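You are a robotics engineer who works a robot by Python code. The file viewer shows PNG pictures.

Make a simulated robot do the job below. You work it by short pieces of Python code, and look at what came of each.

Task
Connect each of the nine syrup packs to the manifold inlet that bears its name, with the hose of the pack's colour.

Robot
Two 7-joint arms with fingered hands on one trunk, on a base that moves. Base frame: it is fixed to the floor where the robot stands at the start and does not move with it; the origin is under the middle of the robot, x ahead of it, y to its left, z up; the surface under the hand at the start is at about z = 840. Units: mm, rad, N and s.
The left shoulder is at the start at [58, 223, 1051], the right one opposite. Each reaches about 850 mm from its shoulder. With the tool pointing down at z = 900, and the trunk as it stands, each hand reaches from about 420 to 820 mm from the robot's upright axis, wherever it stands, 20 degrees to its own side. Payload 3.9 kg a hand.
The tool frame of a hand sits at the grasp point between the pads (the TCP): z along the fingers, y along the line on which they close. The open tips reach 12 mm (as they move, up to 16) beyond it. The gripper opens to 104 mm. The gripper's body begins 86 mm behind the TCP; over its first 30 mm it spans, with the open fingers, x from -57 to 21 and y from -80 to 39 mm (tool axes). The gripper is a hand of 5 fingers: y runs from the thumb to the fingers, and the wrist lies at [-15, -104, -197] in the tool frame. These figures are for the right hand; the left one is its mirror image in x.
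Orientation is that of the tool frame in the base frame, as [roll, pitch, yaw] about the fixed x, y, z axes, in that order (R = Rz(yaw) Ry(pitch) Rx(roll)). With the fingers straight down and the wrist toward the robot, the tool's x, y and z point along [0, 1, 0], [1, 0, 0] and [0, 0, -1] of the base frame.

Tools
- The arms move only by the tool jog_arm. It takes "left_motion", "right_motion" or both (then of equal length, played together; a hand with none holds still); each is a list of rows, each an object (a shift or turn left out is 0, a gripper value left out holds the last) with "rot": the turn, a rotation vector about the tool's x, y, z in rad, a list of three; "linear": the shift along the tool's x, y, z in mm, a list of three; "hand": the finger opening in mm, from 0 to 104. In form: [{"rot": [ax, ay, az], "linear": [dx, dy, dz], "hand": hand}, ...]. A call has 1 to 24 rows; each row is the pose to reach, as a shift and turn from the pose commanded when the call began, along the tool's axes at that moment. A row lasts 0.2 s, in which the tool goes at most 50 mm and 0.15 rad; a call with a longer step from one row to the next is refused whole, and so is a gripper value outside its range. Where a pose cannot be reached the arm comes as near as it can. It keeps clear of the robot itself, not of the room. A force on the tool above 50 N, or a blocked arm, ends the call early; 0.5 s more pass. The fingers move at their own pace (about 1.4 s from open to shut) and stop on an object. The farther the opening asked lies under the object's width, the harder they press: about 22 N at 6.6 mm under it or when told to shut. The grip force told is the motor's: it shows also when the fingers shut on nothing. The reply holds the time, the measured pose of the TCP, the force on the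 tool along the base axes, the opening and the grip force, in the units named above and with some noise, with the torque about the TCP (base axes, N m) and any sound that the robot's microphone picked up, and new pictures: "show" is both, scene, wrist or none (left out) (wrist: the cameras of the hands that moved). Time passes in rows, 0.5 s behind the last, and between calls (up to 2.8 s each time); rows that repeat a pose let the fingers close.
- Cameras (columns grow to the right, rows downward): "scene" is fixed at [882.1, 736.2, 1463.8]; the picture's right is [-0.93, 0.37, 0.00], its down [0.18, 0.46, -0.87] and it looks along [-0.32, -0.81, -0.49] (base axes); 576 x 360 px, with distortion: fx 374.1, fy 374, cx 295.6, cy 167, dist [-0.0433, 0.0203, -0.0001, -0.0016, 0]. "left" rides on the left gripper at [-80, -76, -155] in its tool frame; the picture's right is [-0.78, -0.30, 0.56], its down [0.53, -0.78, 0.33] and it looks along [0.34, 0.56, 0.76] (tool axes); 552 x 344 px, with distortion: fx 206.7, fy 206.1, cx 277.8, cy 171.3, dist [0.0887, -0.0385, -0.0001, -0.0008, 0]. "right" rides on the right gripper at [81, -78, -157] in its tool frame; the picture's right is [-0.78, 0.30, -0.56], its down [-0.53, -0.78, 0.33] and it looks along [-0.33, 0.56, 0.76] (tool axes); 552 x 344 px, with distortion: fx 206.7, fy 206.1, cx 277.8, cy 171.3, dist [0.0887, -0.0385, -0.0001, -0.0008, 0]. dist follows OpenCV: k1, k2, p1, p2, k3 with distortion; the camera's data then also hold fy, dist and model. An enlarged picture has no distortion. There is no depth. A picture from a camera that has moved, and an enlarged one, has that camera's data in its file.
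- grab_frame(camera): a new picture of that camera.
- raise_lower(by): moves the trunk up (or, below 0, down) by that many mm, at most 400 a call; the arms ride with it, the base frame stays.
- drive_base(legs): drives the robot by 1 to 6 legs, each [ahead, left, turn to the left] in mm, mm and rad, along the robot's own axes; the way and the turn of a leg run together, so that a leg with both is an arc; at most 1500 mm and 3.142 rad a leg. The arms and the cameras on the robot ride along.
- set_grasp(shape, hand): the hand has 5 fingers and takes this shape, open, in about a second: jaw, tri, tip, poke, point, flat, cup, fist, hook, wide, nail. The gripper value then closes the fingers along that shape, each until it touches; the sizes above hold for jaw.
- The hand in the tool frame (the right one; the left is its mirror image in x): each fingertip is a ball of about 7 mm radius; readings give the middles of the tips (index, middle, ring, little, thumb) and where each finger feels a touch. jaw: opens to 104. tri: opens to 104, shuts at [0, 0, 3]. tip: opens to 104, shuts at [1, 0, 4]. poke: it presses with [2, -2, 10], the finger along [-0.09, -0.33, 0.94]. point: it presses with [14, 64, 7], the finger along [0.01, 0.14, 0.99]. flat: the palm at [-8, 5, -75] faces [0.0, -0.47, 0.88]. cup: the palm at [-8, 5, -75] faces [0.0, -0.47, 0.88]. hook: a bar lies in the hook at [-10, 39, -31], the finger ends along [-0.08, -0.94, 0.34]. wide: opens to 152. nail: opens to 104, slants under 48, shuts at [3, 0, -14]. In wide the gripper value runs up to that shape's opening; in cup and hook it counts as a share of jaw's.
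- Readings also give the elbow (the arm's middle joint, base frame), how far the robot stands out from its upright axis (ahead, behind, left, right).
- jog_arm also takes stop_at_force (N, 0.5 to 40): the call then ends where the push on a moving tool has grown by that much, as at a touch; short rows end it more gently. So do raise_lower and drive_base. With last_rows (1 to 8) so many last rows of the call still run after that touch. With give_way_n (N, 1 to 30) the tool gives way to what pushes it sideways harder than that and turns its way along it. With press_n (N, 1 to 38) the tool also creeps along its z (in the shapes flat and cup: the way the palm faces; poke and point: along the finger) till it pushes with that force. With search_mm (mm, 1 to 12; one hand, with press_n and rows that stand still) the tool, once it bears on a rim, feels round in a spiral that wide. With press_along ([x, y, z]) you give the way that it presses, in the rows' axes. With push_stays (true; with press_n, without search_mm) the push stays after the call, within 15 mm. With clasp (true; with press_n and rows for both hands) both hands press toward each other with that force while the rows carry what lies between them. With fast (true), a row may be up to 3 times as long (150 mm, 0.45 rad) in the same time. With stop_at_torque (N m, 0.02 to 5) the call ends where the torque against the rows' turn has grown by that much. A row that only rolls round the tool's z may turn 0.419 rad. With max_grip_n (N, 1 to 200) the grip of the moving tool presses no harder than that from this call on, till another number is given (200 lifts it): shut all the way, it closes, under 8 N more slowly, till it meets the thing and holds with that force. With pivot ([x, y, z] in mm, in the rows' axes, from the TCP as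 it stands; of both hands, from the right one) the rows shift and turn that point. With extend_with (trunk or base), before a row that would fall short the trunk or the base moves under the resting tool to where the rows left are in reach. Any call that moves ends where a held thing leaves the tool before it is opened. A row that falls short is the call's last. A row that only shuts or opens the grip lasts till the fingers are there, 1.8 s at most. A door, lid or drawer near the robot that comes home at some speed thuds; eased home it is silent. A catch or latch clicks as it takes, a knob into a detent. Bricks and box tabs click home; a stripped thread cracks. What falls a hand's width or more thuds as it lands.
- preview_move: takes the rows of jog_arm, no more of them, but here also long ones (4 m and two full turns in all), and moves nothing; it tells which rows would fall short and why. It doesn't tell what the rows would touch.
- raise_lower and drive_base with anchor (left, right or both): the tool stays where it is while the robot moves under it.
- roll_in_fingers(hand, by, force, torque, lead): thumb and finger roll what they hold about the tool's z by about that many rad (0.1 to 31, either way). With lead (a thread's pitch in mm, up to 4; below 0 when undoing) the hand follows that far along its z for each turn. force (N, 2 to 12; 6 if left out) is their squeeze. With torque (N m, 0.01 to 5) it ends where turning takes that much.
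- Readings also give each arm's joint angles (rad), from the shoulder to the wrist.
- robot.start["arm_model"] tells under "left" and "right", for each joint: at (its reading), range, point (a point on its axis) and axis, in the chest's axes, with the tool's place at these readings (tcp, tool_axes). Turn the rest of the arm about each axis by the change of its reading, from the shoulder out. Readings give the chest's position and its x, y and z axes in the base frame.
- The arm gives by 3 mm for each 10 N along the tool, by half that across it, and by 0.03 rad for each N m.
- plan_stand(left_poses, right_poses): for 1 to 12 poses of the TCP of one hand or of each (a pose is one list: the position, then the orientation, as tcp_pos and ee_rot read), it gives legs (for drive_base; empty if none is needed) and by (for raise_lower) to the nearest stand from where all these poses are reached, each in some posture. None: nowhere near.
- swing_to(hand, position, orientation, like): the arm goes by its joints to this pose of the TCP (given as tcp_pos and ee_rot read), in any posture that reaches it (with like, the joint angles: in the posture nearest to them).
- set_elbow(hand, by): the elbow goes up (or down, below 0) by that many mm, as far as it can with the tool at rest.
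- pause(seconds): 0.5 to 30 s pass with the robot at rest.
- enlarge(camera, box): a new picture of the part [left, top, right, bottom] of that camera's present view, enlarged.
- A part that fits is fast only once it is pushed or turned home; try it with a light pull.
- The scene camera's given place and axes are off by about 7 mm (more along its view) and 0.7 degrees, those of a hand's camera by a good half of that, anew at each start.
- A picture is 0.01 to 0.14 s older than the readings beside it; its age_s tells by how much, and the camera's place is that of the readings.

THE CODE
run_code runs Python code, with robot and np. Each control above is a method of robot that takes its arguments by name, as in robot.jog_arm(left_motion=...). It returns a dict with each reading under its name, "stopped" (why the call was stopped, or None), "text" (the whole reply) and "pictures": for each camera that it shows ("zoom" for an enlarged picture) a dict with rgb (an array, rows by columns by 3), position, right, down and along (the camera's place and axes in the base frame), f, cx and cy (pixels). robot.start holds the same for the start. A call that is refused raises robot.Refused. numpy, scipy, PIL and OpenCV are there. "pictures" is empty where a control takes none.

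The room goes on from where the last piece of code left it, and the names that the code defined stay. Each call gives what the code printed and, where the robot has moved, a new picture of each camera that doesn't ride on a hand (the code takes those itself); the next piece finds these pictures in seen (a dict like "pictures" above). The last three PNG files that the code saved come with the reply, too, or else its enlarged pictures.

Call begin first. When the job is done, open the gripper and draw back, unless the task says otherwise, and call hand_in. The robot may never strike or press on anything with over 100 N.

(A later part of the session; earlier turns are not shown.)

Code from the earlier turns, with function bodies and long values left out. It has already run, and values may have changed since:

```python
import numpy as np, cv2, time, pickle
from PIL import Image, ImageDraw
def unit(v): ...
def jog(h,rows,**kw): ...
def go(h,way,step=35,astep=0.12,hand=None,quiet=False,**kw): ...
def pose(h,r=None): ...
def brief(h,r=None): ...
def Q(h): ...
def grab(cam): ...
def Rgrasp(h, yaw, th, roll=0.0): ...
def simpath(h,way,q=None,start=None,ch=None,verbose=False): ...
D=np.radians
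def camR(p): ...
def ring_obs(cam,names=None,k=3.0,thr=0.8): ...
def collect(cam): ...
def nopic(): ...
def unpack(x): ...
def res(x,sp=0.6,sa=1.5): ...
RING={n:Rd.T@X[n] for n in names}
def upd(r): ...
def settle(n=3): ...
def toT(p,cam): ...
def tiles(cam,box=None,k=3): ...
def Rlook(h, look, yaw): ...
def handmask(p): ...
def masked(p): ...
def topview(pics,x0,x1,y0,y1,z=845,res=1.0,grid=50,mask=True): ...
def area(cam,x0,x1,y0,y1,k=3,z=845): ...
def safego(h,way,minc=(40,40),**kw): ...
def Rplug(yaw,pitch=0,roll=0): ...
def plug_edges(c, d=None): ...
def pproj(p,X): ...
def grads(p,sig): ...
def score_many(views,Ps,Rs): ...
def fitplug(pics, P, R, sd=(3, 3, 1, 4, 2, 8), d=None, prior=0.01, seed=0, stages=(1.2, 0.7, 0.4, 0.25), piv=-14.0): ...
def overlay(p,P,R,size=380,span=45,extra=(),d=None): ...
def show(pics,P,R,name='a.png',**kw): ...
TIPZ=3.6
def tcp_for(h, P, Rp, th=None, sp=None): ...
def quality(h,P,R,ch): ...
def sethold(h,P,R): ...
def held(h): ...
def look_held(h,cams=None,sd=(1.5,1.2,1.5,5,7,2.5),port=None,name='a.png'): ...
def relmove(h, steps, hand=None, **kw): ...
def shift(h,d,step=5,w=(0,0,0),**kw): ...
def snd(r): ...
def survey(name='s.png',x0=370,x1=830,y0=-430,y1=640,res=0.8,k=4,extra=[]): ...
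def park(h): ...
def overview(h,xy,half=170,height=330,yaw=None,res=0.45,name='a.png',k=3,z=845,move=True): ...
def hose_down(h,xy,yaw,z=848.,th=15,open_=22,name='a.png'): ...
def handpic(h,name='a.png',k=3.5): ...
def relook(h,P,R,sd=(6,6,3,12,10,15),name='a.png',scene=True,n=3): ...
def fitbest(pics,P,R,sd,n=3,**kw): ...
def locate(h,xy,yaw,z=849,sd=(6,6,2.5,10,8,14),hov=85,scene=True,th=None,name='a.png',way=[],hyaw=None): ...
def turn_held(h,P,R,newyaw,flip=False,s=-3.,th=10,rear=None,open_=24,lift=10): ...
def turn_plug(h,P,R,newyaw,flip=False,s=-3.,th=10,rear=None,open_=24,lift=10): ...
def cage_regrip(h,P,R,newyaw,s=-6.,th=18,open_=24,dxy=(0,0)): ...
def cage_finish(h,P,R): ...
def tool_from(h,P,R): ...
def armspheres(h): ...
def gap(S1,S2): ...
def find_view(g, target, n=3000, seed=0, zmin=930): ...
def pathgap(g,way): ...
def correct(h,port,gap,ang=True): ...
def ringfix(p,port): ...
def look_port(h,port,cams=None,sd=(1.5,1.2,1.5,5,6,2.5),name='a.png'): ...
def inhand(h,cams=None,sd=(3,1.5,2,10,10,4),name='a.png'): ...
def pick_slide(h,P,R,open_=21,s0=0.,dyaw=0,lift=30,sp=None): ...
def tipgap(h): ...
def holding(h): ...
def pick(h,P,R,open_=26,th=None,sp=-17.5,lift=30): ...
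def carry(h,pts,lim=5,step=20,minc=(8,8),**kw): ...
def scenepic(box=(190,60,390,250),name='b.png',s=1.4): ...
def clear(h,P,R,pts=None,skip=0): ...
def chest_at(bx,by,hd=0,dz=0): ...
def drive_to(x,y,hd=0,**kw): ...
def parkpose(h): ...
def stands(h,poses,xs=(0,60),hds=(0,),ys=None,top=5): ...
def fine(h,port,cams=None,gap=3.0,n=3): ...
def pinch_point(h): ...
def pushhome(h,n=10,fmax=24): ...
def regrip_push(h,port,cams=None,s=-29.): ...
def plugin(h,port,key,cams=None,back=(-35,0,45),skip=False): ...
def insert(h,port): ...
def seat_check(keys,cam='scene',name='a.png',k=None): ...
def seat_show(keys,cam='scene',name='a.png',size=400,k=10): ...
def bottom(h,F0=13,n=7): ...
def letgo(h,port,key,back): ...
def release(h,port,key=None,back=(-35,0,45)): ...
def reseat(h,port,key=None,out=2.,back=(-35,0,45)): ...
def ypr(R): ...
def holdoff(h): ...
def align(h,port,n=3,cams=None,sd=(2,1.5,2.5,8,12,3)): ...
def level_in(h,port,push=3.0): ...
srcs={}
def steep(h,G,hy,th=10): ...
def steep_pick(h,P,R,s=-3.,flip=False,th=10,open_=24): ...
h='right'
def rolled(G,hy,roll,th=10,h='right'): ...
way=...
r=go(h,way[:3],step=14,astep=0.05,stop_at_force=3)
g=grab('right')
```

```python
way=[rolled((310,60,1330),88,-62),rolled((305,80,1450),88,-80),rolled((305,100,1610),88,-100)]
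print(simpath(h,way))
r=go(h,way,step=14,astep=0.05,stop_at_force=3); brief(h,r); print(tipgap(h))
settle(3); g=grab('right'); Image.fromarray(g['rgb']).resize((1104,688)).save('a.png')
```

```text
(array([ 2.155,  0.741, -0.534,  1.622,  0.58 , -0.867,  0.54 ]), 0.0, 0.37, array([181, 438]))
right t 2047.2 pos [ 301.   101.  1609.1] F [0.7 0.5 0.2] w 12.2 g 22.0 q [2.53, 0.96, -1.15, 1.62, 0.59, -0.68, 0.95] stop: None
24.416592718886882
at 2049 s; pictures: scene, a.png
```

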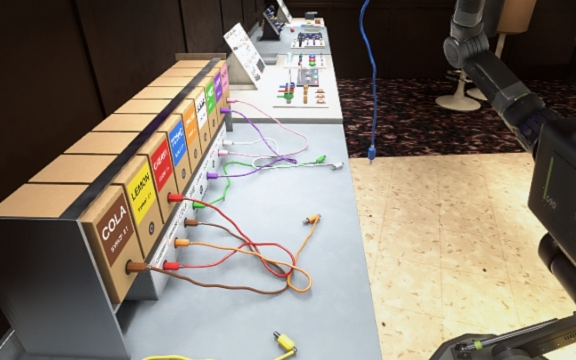

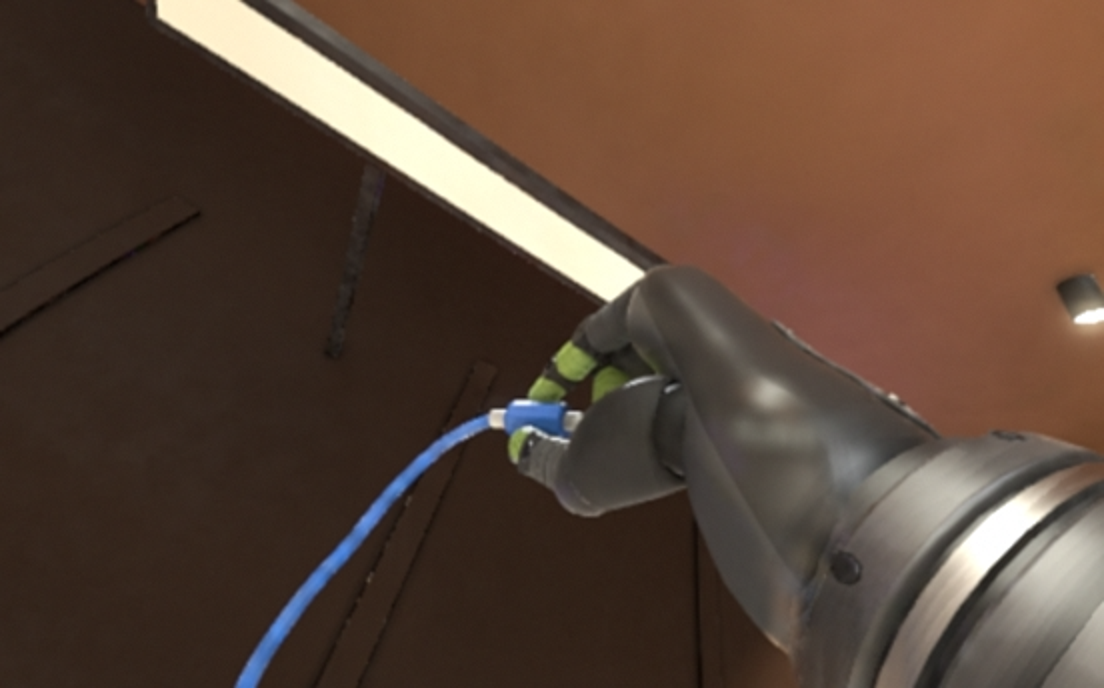

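```python
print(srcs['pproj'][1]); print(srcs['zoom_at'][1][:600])
def ray(pic,u,v):
    x,y=(u-pic['cx'])/pic['f'],(v-pic['cy'])/pic.get('fy',pic['f'])
    if pic.get('dist') is not None:
        K=np.array([[pic['f'],0,pic['cx']],[0,pic.get('fy',pic['f']),pic['cy']],[0,0,1.]])
        x,y=cv2.undistortPoints(np.array([[[u,v]]],float),K,np.array(pic['dist'],float))[0,0]
    return np.array(pic['position'],float),unit(x*np.array(pic['right'])+y*np.array(pic['down'])+np.array(pic['along']))
s=grab('scene'); o,d=ray(s,371,163)
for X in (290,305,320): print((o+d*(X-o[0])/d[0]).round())
g1=grab('right')
r=shift(h,[60,0,0],10,stop_at_force=3); settle(2); g2=grab('right')
Image.fromarray(np.hstack([g1['rgb'],g2['rgb']])).save('a.png')
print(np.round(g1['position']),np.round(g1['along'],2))
```

```text
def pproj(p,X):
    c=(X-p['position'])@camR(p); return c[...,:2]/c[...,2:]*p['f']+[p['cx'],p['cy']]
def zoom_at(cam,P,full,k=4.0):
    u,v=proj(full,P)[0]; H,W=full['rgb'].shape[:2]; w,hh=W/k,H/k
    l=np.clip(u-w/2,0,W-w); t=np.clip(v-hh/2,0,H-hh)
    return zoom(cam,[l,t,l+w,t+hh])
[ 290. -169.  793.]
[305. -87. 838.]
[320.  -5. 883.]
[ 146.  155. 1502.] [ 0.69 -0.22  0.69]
at 2053 s; pictures: scene, a.png
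```

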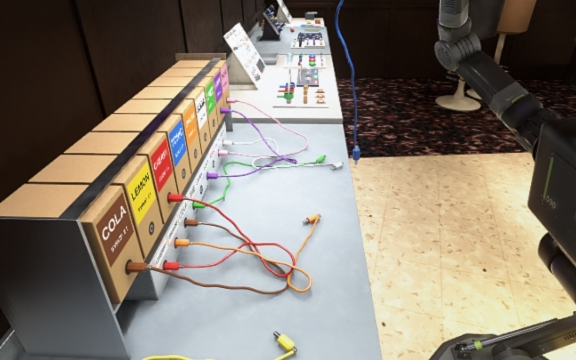

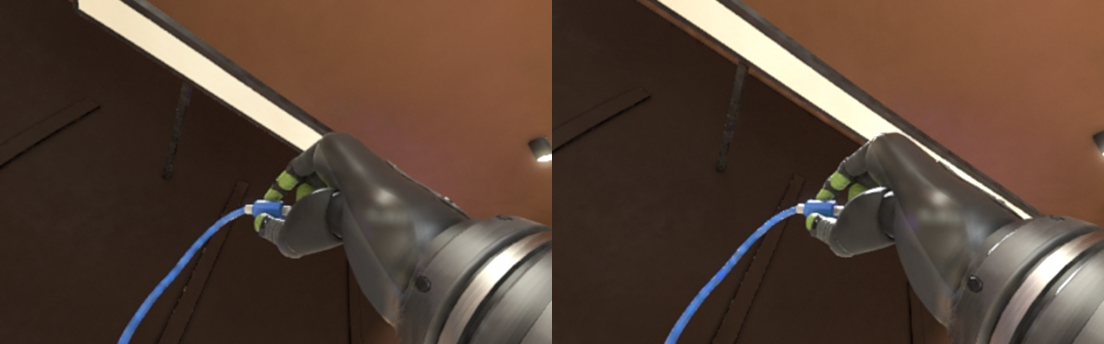

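```python
def tri(rays):
    A=np.zeros((3,3)); b=np.zeros(3)
    for o,d in rays:
        M=np.eye(3)-np.outer(d,d); A+=M; b+=M@o
    return np.linalg.solve(A,b)
print(tri([ray(g1,187,85),ray(g2,190,63)]).round(), tri([ray(g1,166,177),ray(g2,168,170)]).round())
s=grab('scene'); o,d=ray(s,356,164)
for Y in (100,150,200): print((o+d*(Y-o[1])/d[1]).round())
print(pose(h)[0].round())
```

```text
[ 514.  344. 1981.] [1092.  368. 2055.]
[381. 100. 937.]
[388. 150. 965.]
[395. 200. 993.]
[ 361.  102. 1609.]
at 2055 s; pictures: none, as the robot has not moved
```

```python
r=drive_to(30,380,0,stop_at_force=4); print(pose(h)[0].round(),tipgap(h))
way=[rolled((600,150,1590),88,-95),rolled((715,190,1540),88,-88)]
print(simpath(h,way))
r=go(h,way,step=12,astep=0.05,stop_at_force=3); brief(h,r); print(tipgap(h))
upd(robot.pause(seconds=3)); scenepic((150,80,400,300),'b.png',1.2)
```

```text
base [ 29.09 377.7   -0.01] 
[ 516.   94. 1609.] 25.451129640941282
(array([ 2.111,  0.374, -0.827,  0.986,  0.328, -0.495,  0.697]), 0.0, 0.67, array([213, 355]))
right t 2069.0 pos [ 709.   189.7 1540.5] F [-0.5 -0.2  0. ] w 11.7 g 21.6 q [2.25, 0.46, -1.18, 1.01, 0.3, -0.46, 1.06] stop: None
25.80794451326955
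at 2072 s; pictures: scene, b.png
```

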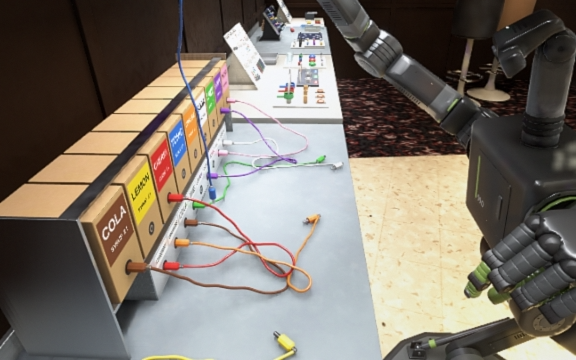

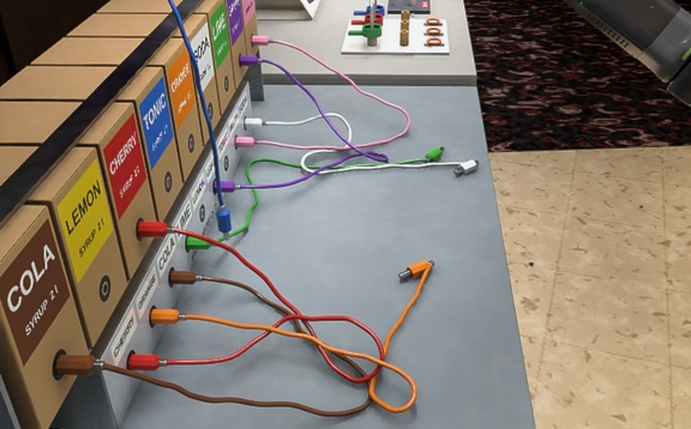

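```python
s=grab('scene'); o,d=ray(s,213,203)
for Y in (200,230,260): print((o+d*(Y-o[1])/d[1]).round())
way=[rolled((700,190,1500),88,-85),rolled((660,190,1455),88,-80),rolled((600,190,1410),88,-75)]
print(simpath(h,way))
r=go(h,way,step=8,astep=0.05,stop_at_force=3); brief(h,r); print(tipgap(h))
upd(robot.pause(seconds=1)); scenepic((150,80,400,300),'b.png',1.2)
```

```text
[777. 200. 864.]
[767. 230. 886.]
[758. 260. 907.]
(array([ 1.962,  0.749, -0.864,  1.814,  0.452, -1.06 ,  0.945]), 0.0, 0.7, array([195, 316]))
right t 2080.6 pos [ 595.9  191.2 1412.4] F [ 0.1  0.  -1.4] w 10.8 g 21.2 q [2.18, 0.83, -1.16, 1.82, 0.49, -1.0, 1.13] stop: None
25.609763763065057
at 2082 s; pictures: scene, b.png
```

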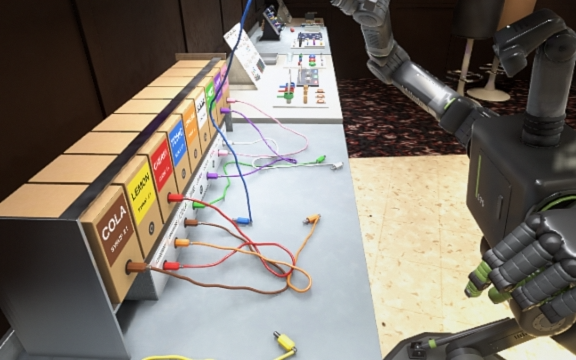

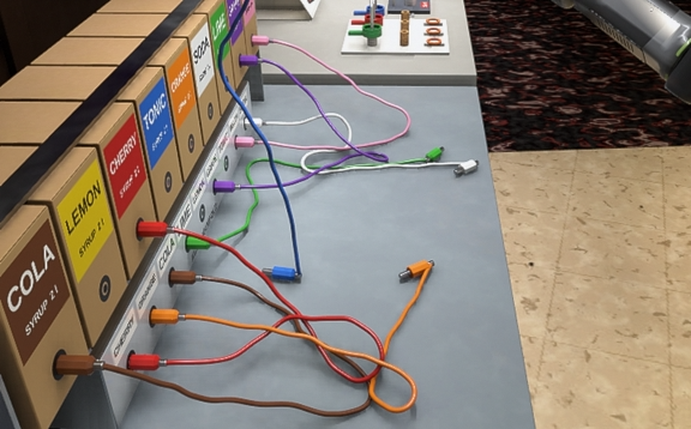

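```python
way=[rolled((500,190,1420),88,-72),rolled((420,170,1370),88,-60),rolled((400,120,1300),88,-45)]
print(simpath(h,way))
r=go(h,way,step=10,astep=0.05,stop_at_force=3); brief(h,r); print(tipgap(h))
upd(robot.pause(seconds=1)); scenepic((150,80,400,300),'b.png',1.2)
```

```text
(array([ 2.298,  1.196, -0.84 ,  2.2  ,  1.365, -1.579,  0.997]), 0.0, 0.31, array([200, 359]))
right t 2094.8 pos [ 399.4  117.9 1301.8] F [ 0.2  0.8 -1.3] w 10.8 g 22.5 q [2.45, 1.22, -1.01, 2.18, 1.4, -1.52, 1.0] stop: None
26.22613200607364
at 2096 s; pictures: scene, b.png
```

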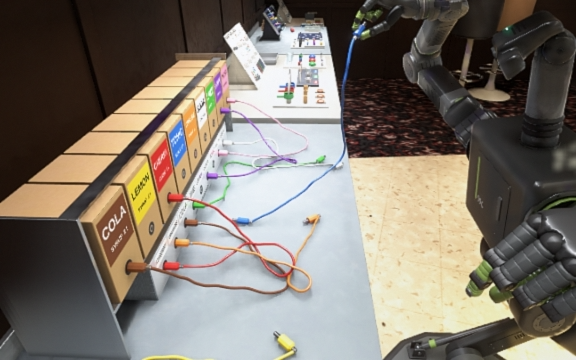

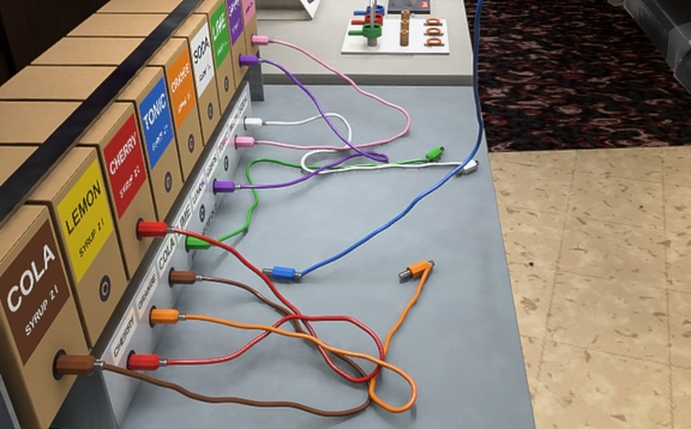

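```python
way=[rolled((430,30,1240),88,-35),rolled((465,-70,1160),86,-20),rolled((490,-190,1050),84,-5)]
print(simpath(h,way))
r=go(h,way,step=12,astep=0.05,stop_at_force=3); brief(h,r); print(tipgap(h))
drive_to(20,150,0,anchor='right'); drive_to(20,-90,0,anchor='right'); brief(h); print(tipgap(h))
upd(robot.pause(seconds=1)); survey(res=0.9)
```

```text
(array([ 1.62 ,  1.515, -0.904,  1.41 ,  1.632, -1.399,  0.048]), 0.0, 0.35, array([170, 262]))
right t 2114.1 pos [ 488.4 -188.3 1052.4] F [ 0.1 -0.8 -0.1] w 11.9 g 22.3 q [1.9, 1.53, -1.22, 1.43, 1.65, -1.38, 0.06] stop: None
24.619707553096564
 base [ 22.62 145.46   0.  ] 
 base [ 20.18 -89.92   0.  ] 
right t 2124.3 pos [ 490.6 -192.6 1053.1] F [ 0.   0.4 -1.2] w 11.9 g 21.7 q [1.91, 0.71, -1.23, 2.11, 1.23, -1.68, 1.48] stop: None
24.619707553096564
at 2127 s; pictures: scene, s.png
```

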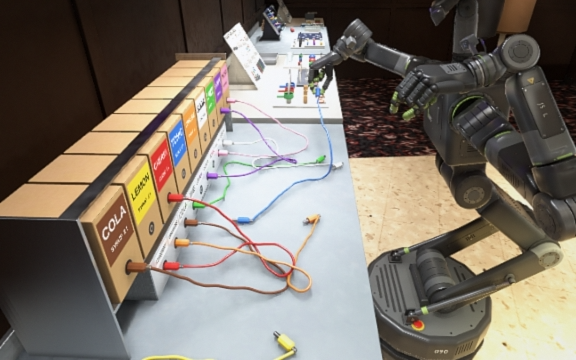

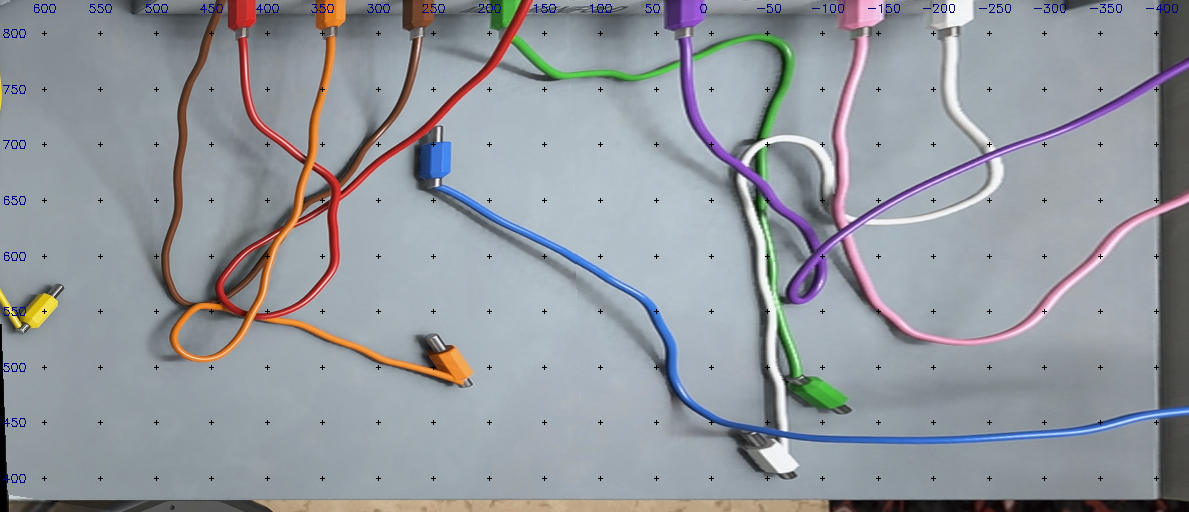

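```python
h='left'
P,R,sc,pics=locate(h,(687,252),-3); print(tipgap('right'))
```

```text
plug [699.7 252.3 847.9] [-1.4  0.2 -1.7] [0.43, 0.43]
23.772883712330735
at 2132 s; pictures: scene, a.png
```

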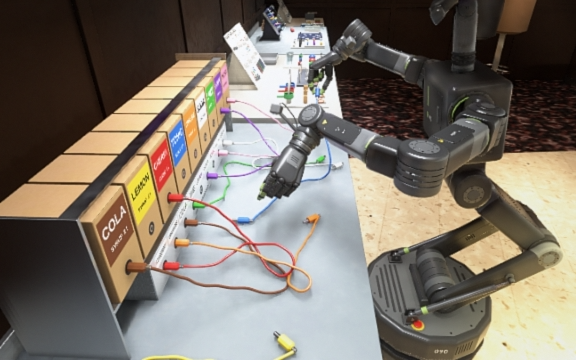

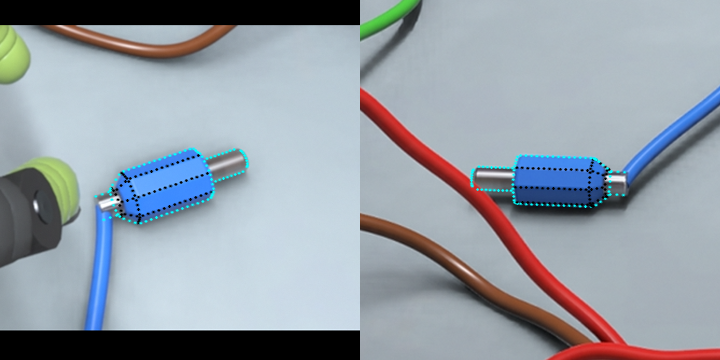

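```python
ok=pick(h,P,R); print(ok)
if ok:
    inhand(h)
    ok=carry(h,[(690,255,930,0),(680,250,985,0)],lim=4); print(ok)
    drive_to(72,-68,0); settle(1); brief('left'); brief('right'); print(tipgap('left'),tipgap('right'))
    inhand(h)
```

```text
down [2.4 0.4 1.9] [-0.1 -0.3  2.3] None
 grip 25.1 13.5 10.2 [[-1.1, 7.5, 4.1], None, None, None, [-1.0, -9.5, 3.7]]
 lifted [-0.5  0.1  0. ] 25.1
True
 inhand: pinch at -14.4 off axis 0.7 tilt 36.1 skew -0.9 roll -3.0 w 12.4 [0.41, 0.4]
left t 2146.6 pos [662.1 250.3 987.6] F [-0.4 -0.6 -0.5] w 12.3 g 9.9 q [1.86, 0.79, -1.58, 1.61, 0.8, -1.76, 2.5] stop: None
True
 base [ 72.57 -66.98  -0.  ] 
left t 2149.0 pos [714.4 272.9 988.6] F [0.9 0.  0.3] w 12.3 g 10.2 q [1.86, 0.79, -1.58, 1.61, 0.8, -1.76, 2.5] stop: None
right t 2149.0 pos [ 541.  -170.1 1052.3] F [-0.2  0.5  0. ] w 12.1 g 21.6 q [1.91, 0.71, -1.22, 2.12, 1.23, -1.69, 1.48] stop: None
25.139212398163952 24.61320783644424
 inhand: pinch at -14.2 off axis 1.4 tilt 35.0 skew 3.9 roll -6.0 w 12.5 [0.39, 0.33]
at 2150 s; pictures: scene, a.png
```

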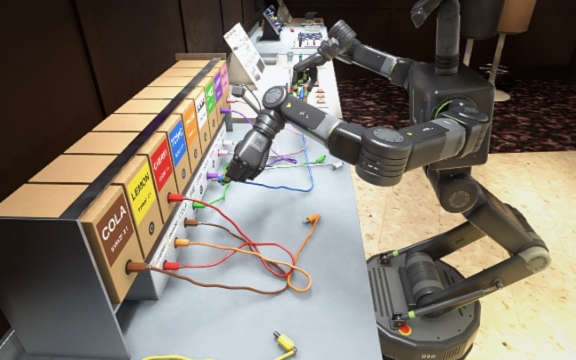

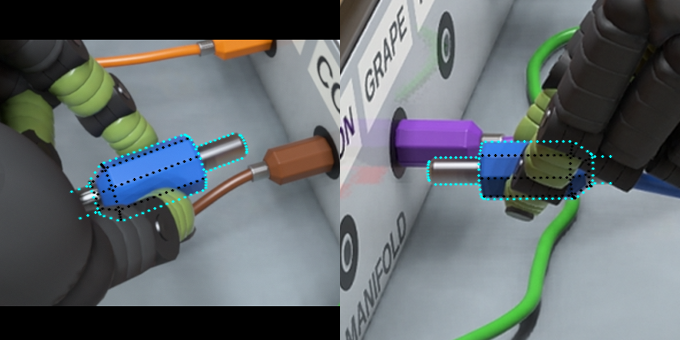

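```python
port=RING['p_tonic']
ok=carry(h,[(760,port[1],port[2],0),(789,port[1],port[2],0)],lim=4); print(ok)
if ok: print(plugin(h,port,'p_tonic'))
print(tipgap('right'))
```

```text
left t 2152.9 pos [769.9 263.2 998.2] F [-1.  -0.8 -0.8] w 12.5 g 10.3 q [1.85, 0.66, -1.56, 1.34, 0.8, -1.63, 2.31] stop: None
True
 tip-port [-15.1  -2.1  -0.3] ypr [-2.4  0.3 -4.2] [0.38, 0.33] [(0.9, 0.95), (0.1, 0.92)] tilt 34.8
 tip-port [-4.1 -1.7 -0.8] ypr [-4.9 -0.4 -1.2] [0.37, 0.31] [(0.2, 0.92), (0.1, 0.91)] tilt 34.9
 tip-port [-2.2  1.   0.2] ypr [-3.9 -0.3 -0.9] [0.35, 0.29] [(1.0, 0.86), (0.0, 0.87)] tilt 34.9
 tip-port [-3.   0.2 -0.6] ypr [-3.8 -0.9 -1.4] [0.36, 0.29] [(0.7, 0.9), (0.0, 0.89)] tilt 34.9
 entered 4.3 [-1.7  0.1  0.2] []
 pushed 12.6 [-17.5  -1.5   0.7] []
 tip-port [8.9 0.2 0.1] ypr [-1.2  0.1  0.6] [0.36, 0.29] [(0.4, 0.79), (0.1, 0.8)] tilt 34.8
 regrip [0.4 0.5 0.1]
 grip 14.6 [-7.1  2.3 -0.2]
 push [(0.5, -9.9), (4.8, -9.0)] ['heard: snap']
 pull test [ 3.   1.9 -0.2] [-3.2 -2.3 -2.1]
 seated with [-12.1   1.4   0.1] [ 0.4 -0.7  0.8]
True
25.103983747604683
at 2196 s; pictures: scene, a.png, b.png
```

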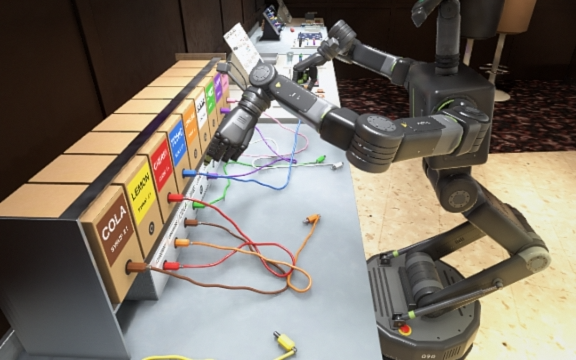

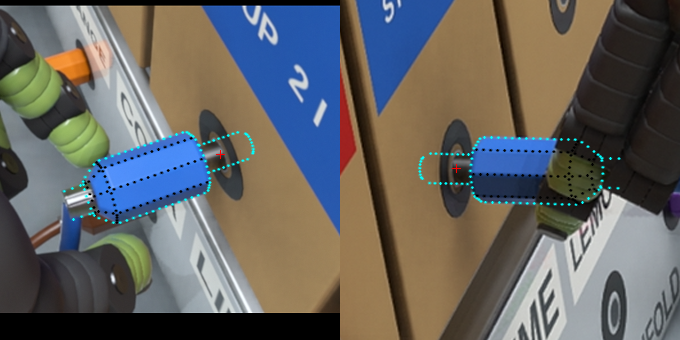

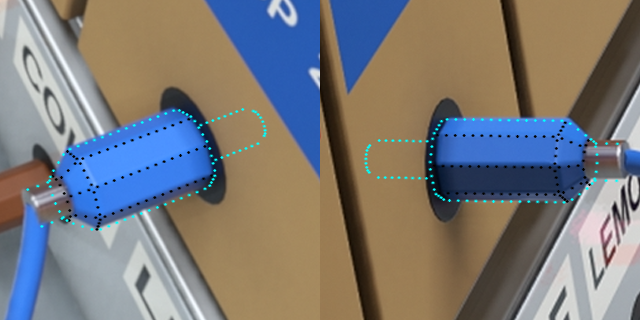

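```python
park('left')
h='right'
for bx,by in [(40,250),(70,250),(40,330),(70,150)]:
    ch=chest_at(bx,by,0); out=[]
    for G,hy in [((480,20,1040),95),((480,100,980),125),((560,90,900),155),((630,85,848),170),((630,85,920),170)]:
        m,q,pts=quality(h,*steep(h,G,hy),ch); out.append(round(m,2))
    print(bx,by,out)
print(stands(h,[tcp_for(h,np.array([645,82,848.]),Rplug(D(-10))),tcp_for(h,np.array([600,90,940.]),Rplug(D(-10)))],xs=(-60,-30,0,30),ys=(300,350,400,450,500),hds=(0,)))
scenepic((150,80,400,300),'b.png',1.2)
```

```text
40 250 [0.39, 0.41, 0.73, 0.54, 0.45]
70 250 [0.3, 0.3, 0.77, 0.59, 0.5]
40 330 [0.48, 0.47, 0.65, 0.44, 0.35]
70 150 [0.28, 0.32, 0.76, 0.67, 0.59]
[(0.2, -60, 500, 0), (0.16, -30, 500, 0), (0.13, -60, 450, 0), (0.12, 0, 500, 0), (0.09, 30, 500, 0)]
at 2199 s; pictures: scene, b.png
```

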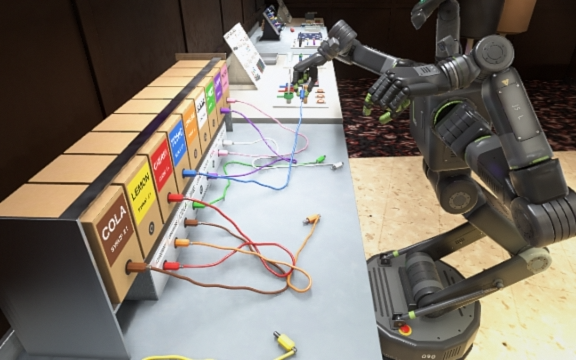

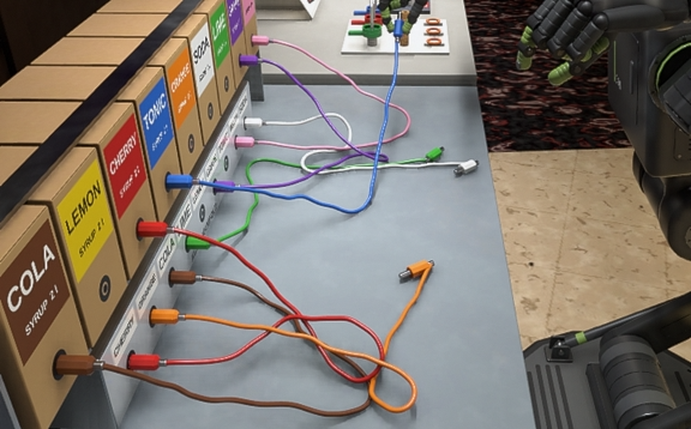

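```python
drive_to(30,200,0,anchor='right'); print(tipgap(h))
way=[steep(h,(470,-40,1060),92),steep(h,(430,90,1060),110),steep(h,(460,120,980),140),steep(h,(550,100,910),170),steep(h,(615,95,870),188)]
for i in range(1,len(way)+1): print(simpath(h,way[:i]))
r=go(h,way,step=14,astep=0.08,stop_at_force=3); brief(h,r); print(tipgap(h))
settle(1); survey(res=0.9)
```

```text
base [ 28.99 204.04  -0.  ] 
25.108962543283226
(array([ 1.981,  1.176, -1.213,  2.09 ,  1.551, -1.52 ,  0.962]), 0.0, 0.42, array([177, 242]))
(array([ 2.064,  0.917, -1.276,  2.174,  1.632, -1.415,  1.045]), 0.0, 0.34, array([177, 242]))
(array([ 1.742,  0.852, -1.248,  2.022,  1.68 , -1.207,  0.386]), 0.0, 0.34, array([131, 216]))
(array([ 1.53 ,  0.621, -1.159,  1.422,  1.878, -1.404, -0.567]), 0.0, 0.34, array([ 61, 178]))
(array([ 1.574,  0.308, -1.192,  0.754,  1.902, -1.652, -1.182]), 0.0, 0.34, array([21, 80]))
right t 2229.9 pos [614.4  94.2 872.4] F [-0.5 -0.2  0.3] w 12.3 g 22.2 q [1.56, 0.32, -1.15, 0.8, 1.87, -1.66, -1.14] stop: None
25.852079220055007
at 2230 s; pictures: scene, s.png
```

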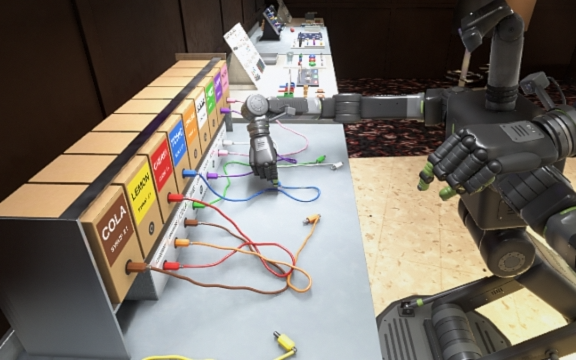

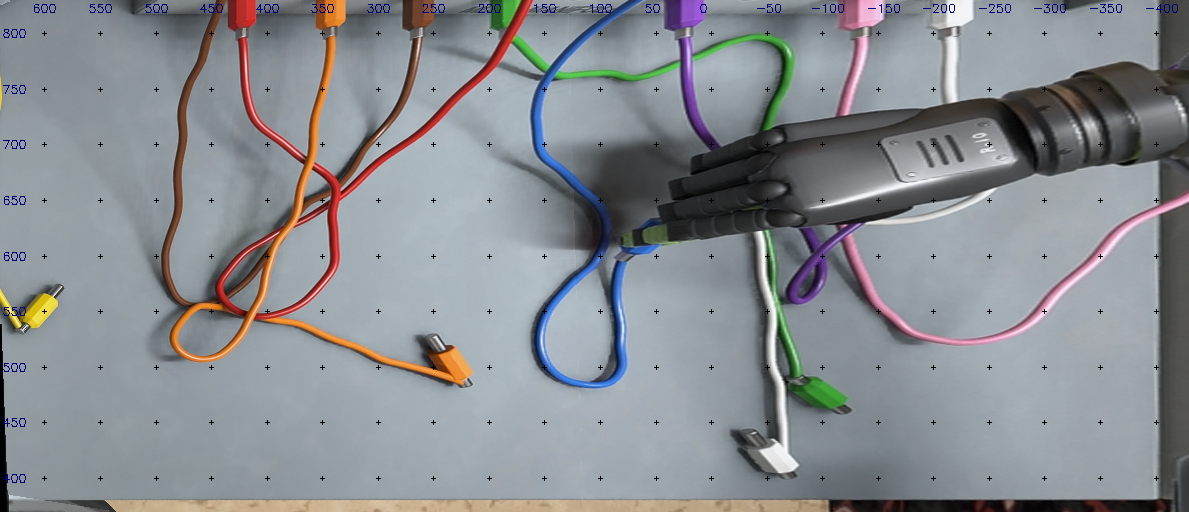

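```python
handpic(h,) if False else None
r=go(h,[steep(h,(620,62,866),186)],step=10,astep=0.08,stop_at_force=3)
r=shift(h,[4,0,-17],2.5,stop_at_force=3); brief(h,r); settle(1); handpic(h)
jog(h,[{'hand':27}]); upd(robot.pause(seconds=0.5)); shift(h,[0,0,70],15)
safego(h,[steep(h,(540,60,1000),120)],minc=(20,20),step=45,astep=0.14); park(h); survey(res=0.9)
```

```text
right t 2234.7 pos [623.4  61.5 856.6] F [1.  1.1 1.9] w 12.2 g 22.1 q [1.54, 0.34, -1.13, 0.73, 1.85, -1.67, -1.23] stop: stopped in row 7 (right hand): the force on the tool changed by as much as was asked; the commanded pose now lies on the row's line, as far along as the tool got
at 2243 s; pictures: scene, a.png, s.png
```

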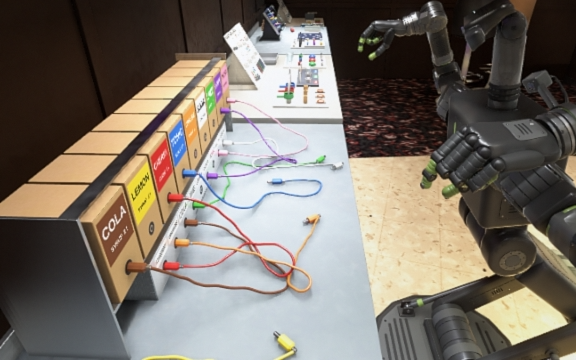

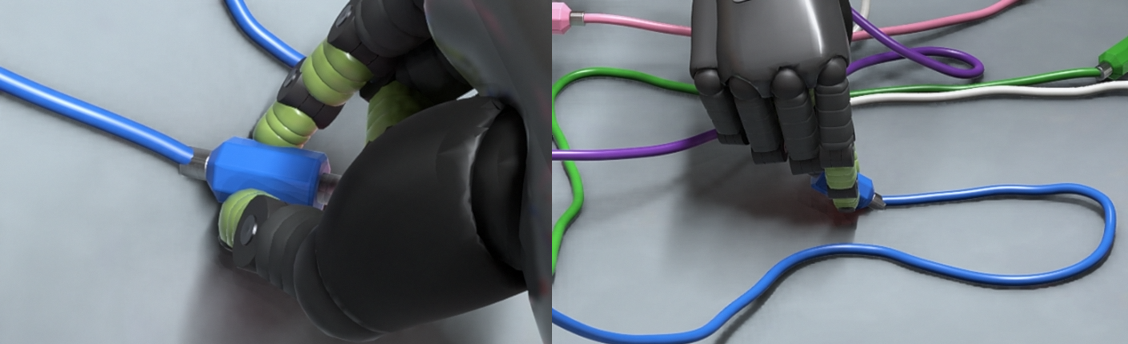

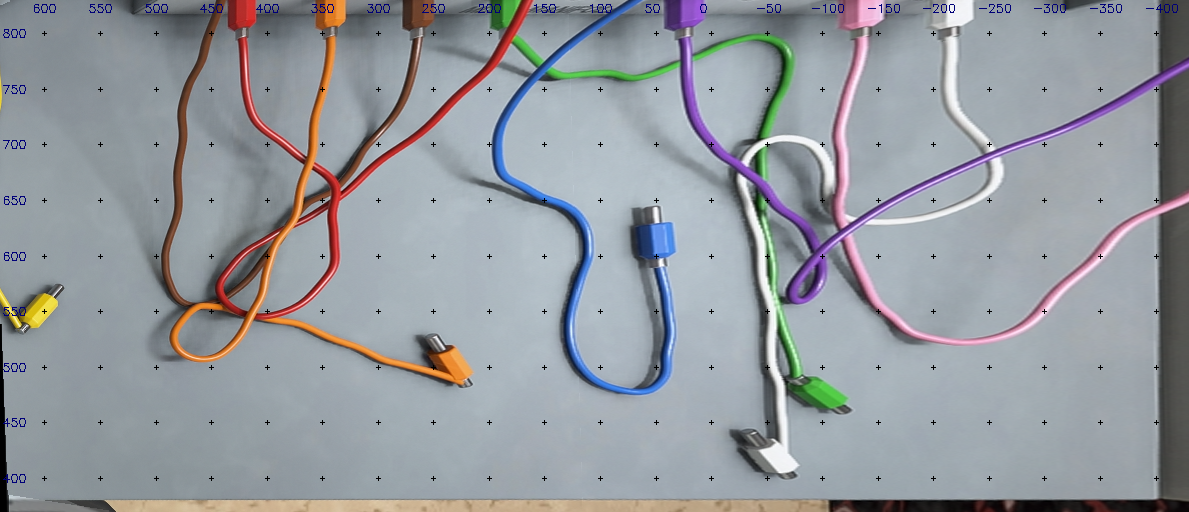

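```python
h='right'
print(stands(h,[tcp_for(h,np.array([630,58,848.]),Rplug(D(5))),tcp_for(h,np.array([580,55,980.]),Rplug(D(5)))],xs=(-60,-30,0),ys=(340,380,420,460),hds=(0,)))
drive_to(-30,420,0)
P,R,sc,pics=locate(h,(615,57),5)
```

```text
[(0.33, -60, 460, 0), (0.3, -30, 460, 0), (0.27, -60, 420, 0), (0.26, 0, 460, 0), (0.24, -30, 420, 0)]
 base [-27.61 416.93   0.  ] 
plug [628.3  55.4 846.8] [ 5.8 -0.8  0.3] [0.47, 0.45]
at 2250 s; pictures: scene, a.png
```

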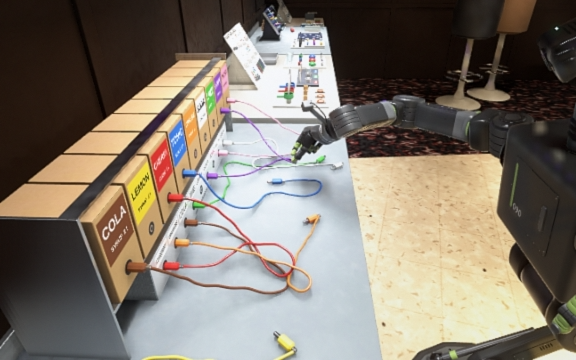

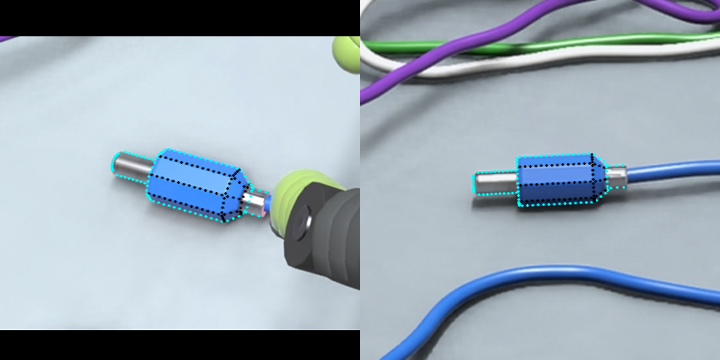

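```python
port=RING['m_tonic']
ok=pick(h,P,R); print(ok)
if ok:
    inhand(h)
    ok=carry(h,[(650,45,905,3),(700,15,912,0)],lim=4); print(ok)
    drive_to(50,340,0,anchor='right'); settle(1); brief(h)
    inhand(h)
```

```text
down [0.  2.4 2.7] [-0.6  0.3 -0.5] None
 grip 25.8 10.8 9.6 [[-0.2, 7.6, 5.1], None, None, None, [1.2, -8.5, 2.3]]
 lifted [0.7 0.4 1. ] 25.8
True
 inhand: pinch at -16.1 off axis 3.3 tilt 36.8 skew -1.8 roll 1.0 w 10.8 [0.44, 0.41]
right t 2263.2 pos [680.4  15.1 918.3] F [-0.2 -0.8  0.4] w 10.7 g 10.5 q [1.53, 0.7, -1.26, 1.23, 0.51, -1.55, 2.27] stop: None
True
 base [ 46.57 339.62  -0.  ] 
right t 2267.3 pos [680.9  14.2 918.1] F [ 0.2 -0.4  0.7] w 10.7 g 10.6 q [1.48, 0.75, -1.26, 1.66, 0.52, -1.86, 2.48] stop: None
 inhand: pinch at -16.9 off axis 1.4 tilt 38.5 skew -4.8 roll -0.0 w 10.7 [0.44, 0.37]
at 2270 s; pictures: scene, a.png
```

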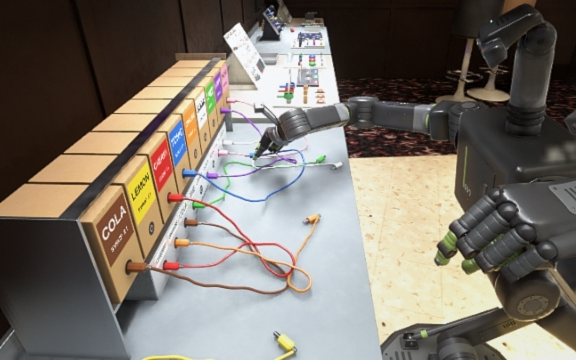

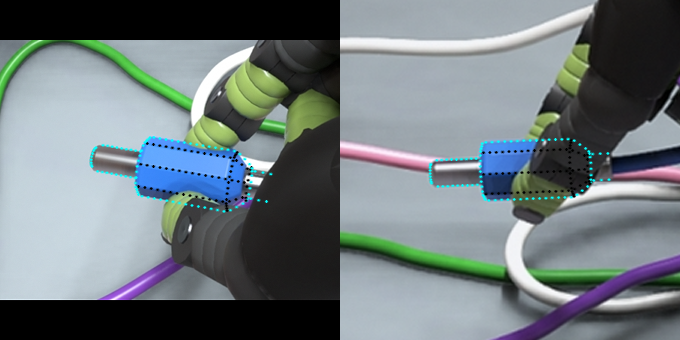

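```python
ok=carry(h,[(760,port[1],port[2]+10,0),(789,port[1],port[2],0)],lim=4); print(ok)
if ok: print(plugin(h,port,'m_tonic'))
```

```text
right t 2276.8 pos [768.9   8.3 882.6] F [-0.6  0.2  0.6] w 10.7 g 10.0 q [1.48, 0.53, -1.29, 1.17, 0.44, -1.61, 2.43] stop: None
True
 tip-port [-13.9   1.2   0.2] ypr [ 0.7 -0.  -0.4] [0.38, 0.31] [(1.5, 0.94), (0.2, 0.93)] tilt 38.2
 tip-port [-3.9  0.1 -0.3] ypr [ 0.4 -0.7 -1.1] [0.35, 0.32] [(0.5, 0.91), (0.3, 0.89)] tilt 38.1
 entered 5.6 [-2.7 -1.1  0.9] []
 pushed 14.0 [-18.3  -0.1  -0.4] []
 tip-port [ 8.9 -0.1  0.2] ypr [ 1.   0.3 -8.1] [0.38, 0.27] [(0.2, 0.82), (0.3, 0.79)] tilt 38.3
 regrip [-3.4  0.5  2.8]
 grip 16.5 [-3.6 -0.4  0.4]
 push [(0.3, -4.8), (1.0, -7.2), (2.4, -11.3), (5.3, -9.2)] ['heard: snap']
 pull test [ 3.7 -0.1  0.2] [-5.3  0.4  0.4]
 seated with [-12.2  -0.2   0.2] [-3.6 -0.6  0. ]
True
at 2326 s; pictures: scene, a.png, b.png
```

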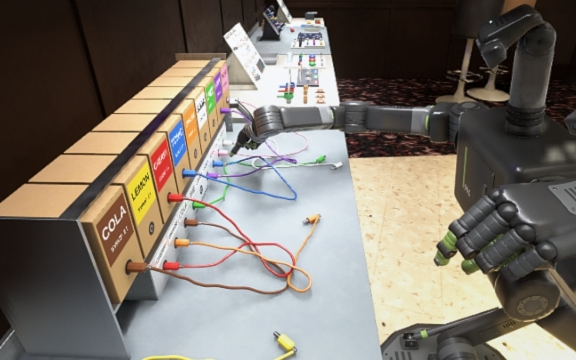

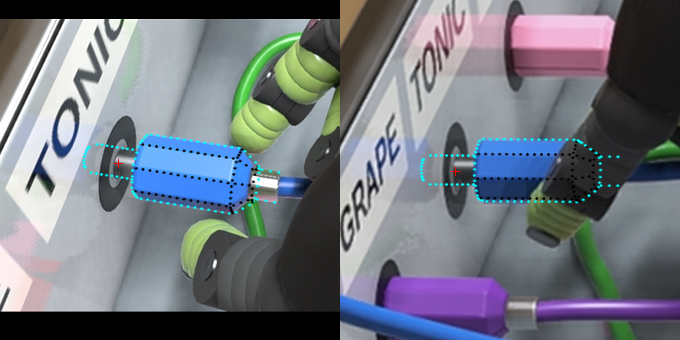

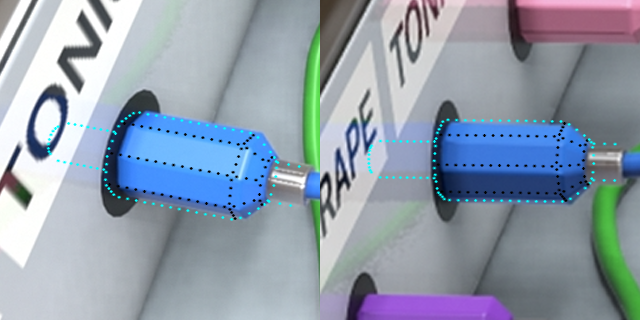

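```python
park(h); seat_show(['m_tonic','m_grape','m_melon','p_tonic']); survey(res=0.9)
g=grab('scene'); scenepic((120,270,330,360),'c.png',1.5)
```

```text
at 2330 s; pictures: scene, a.png, s.png, c.png
```

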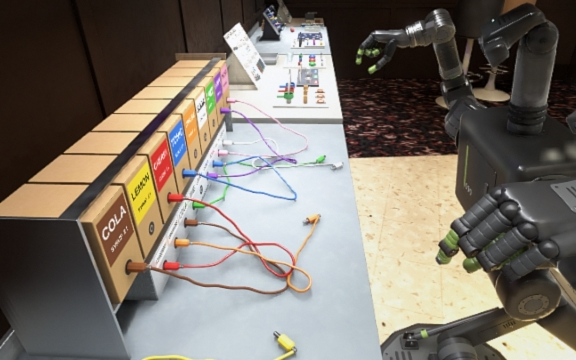

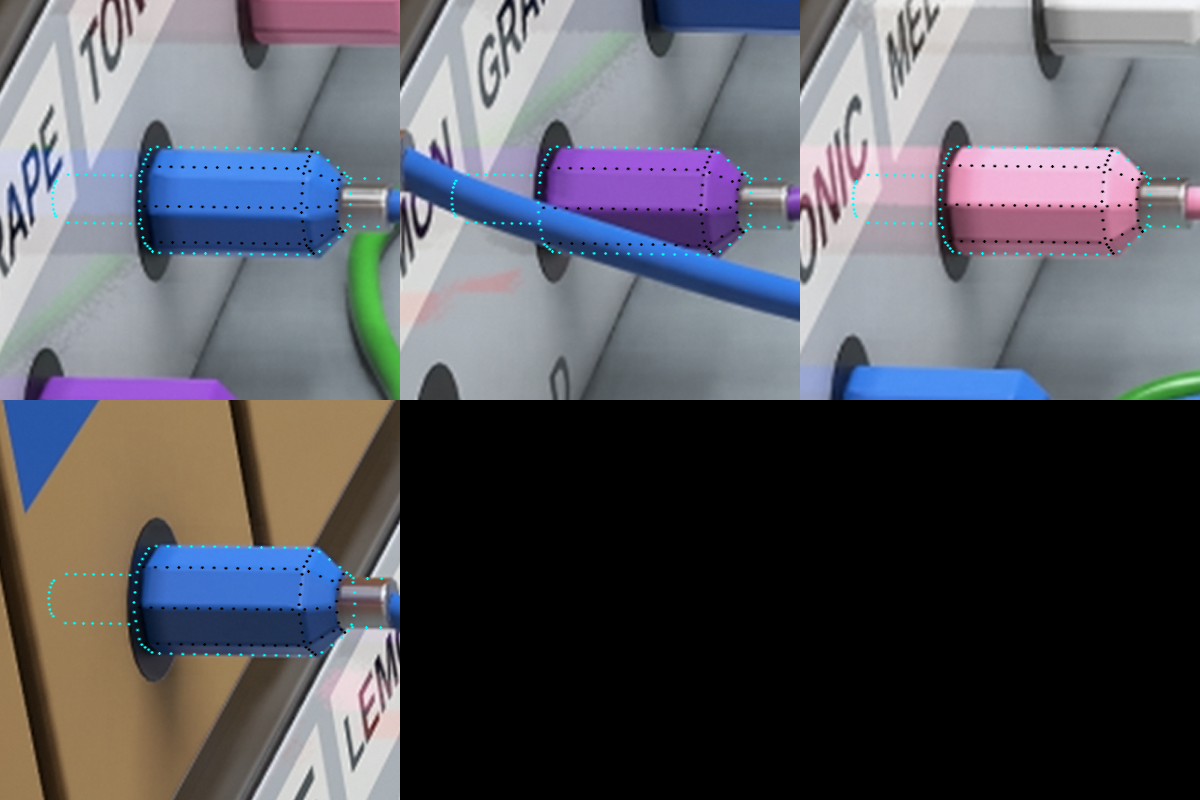

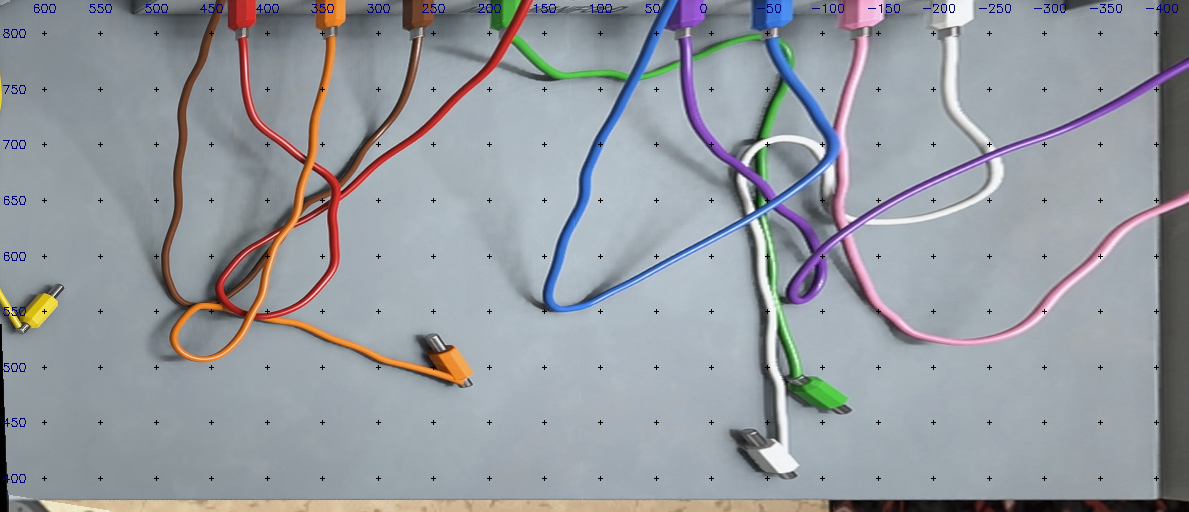

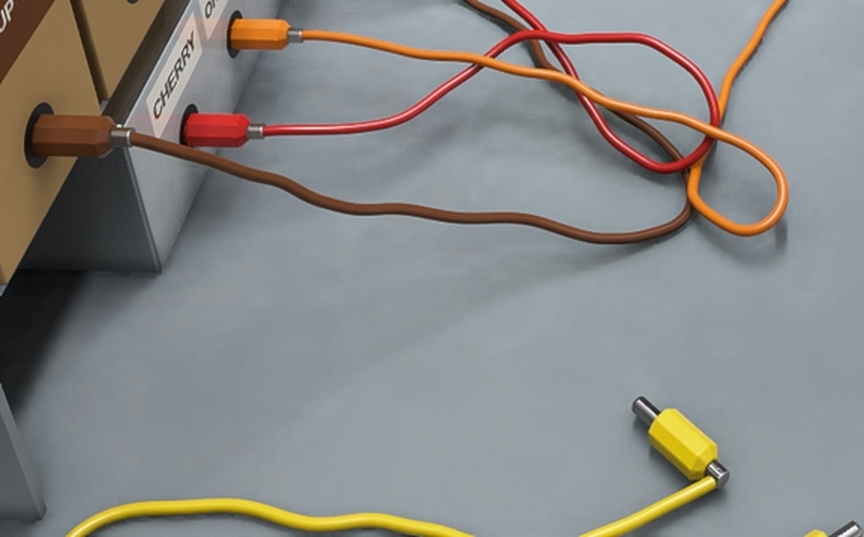

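```python
drive_to(0,330,0)
h='left'
overview(h,(640,620),half=200,height=330)
```

```text
base [  2.42 329.94   0.  ]
at 2335 s; pictures: scene, a.png
```

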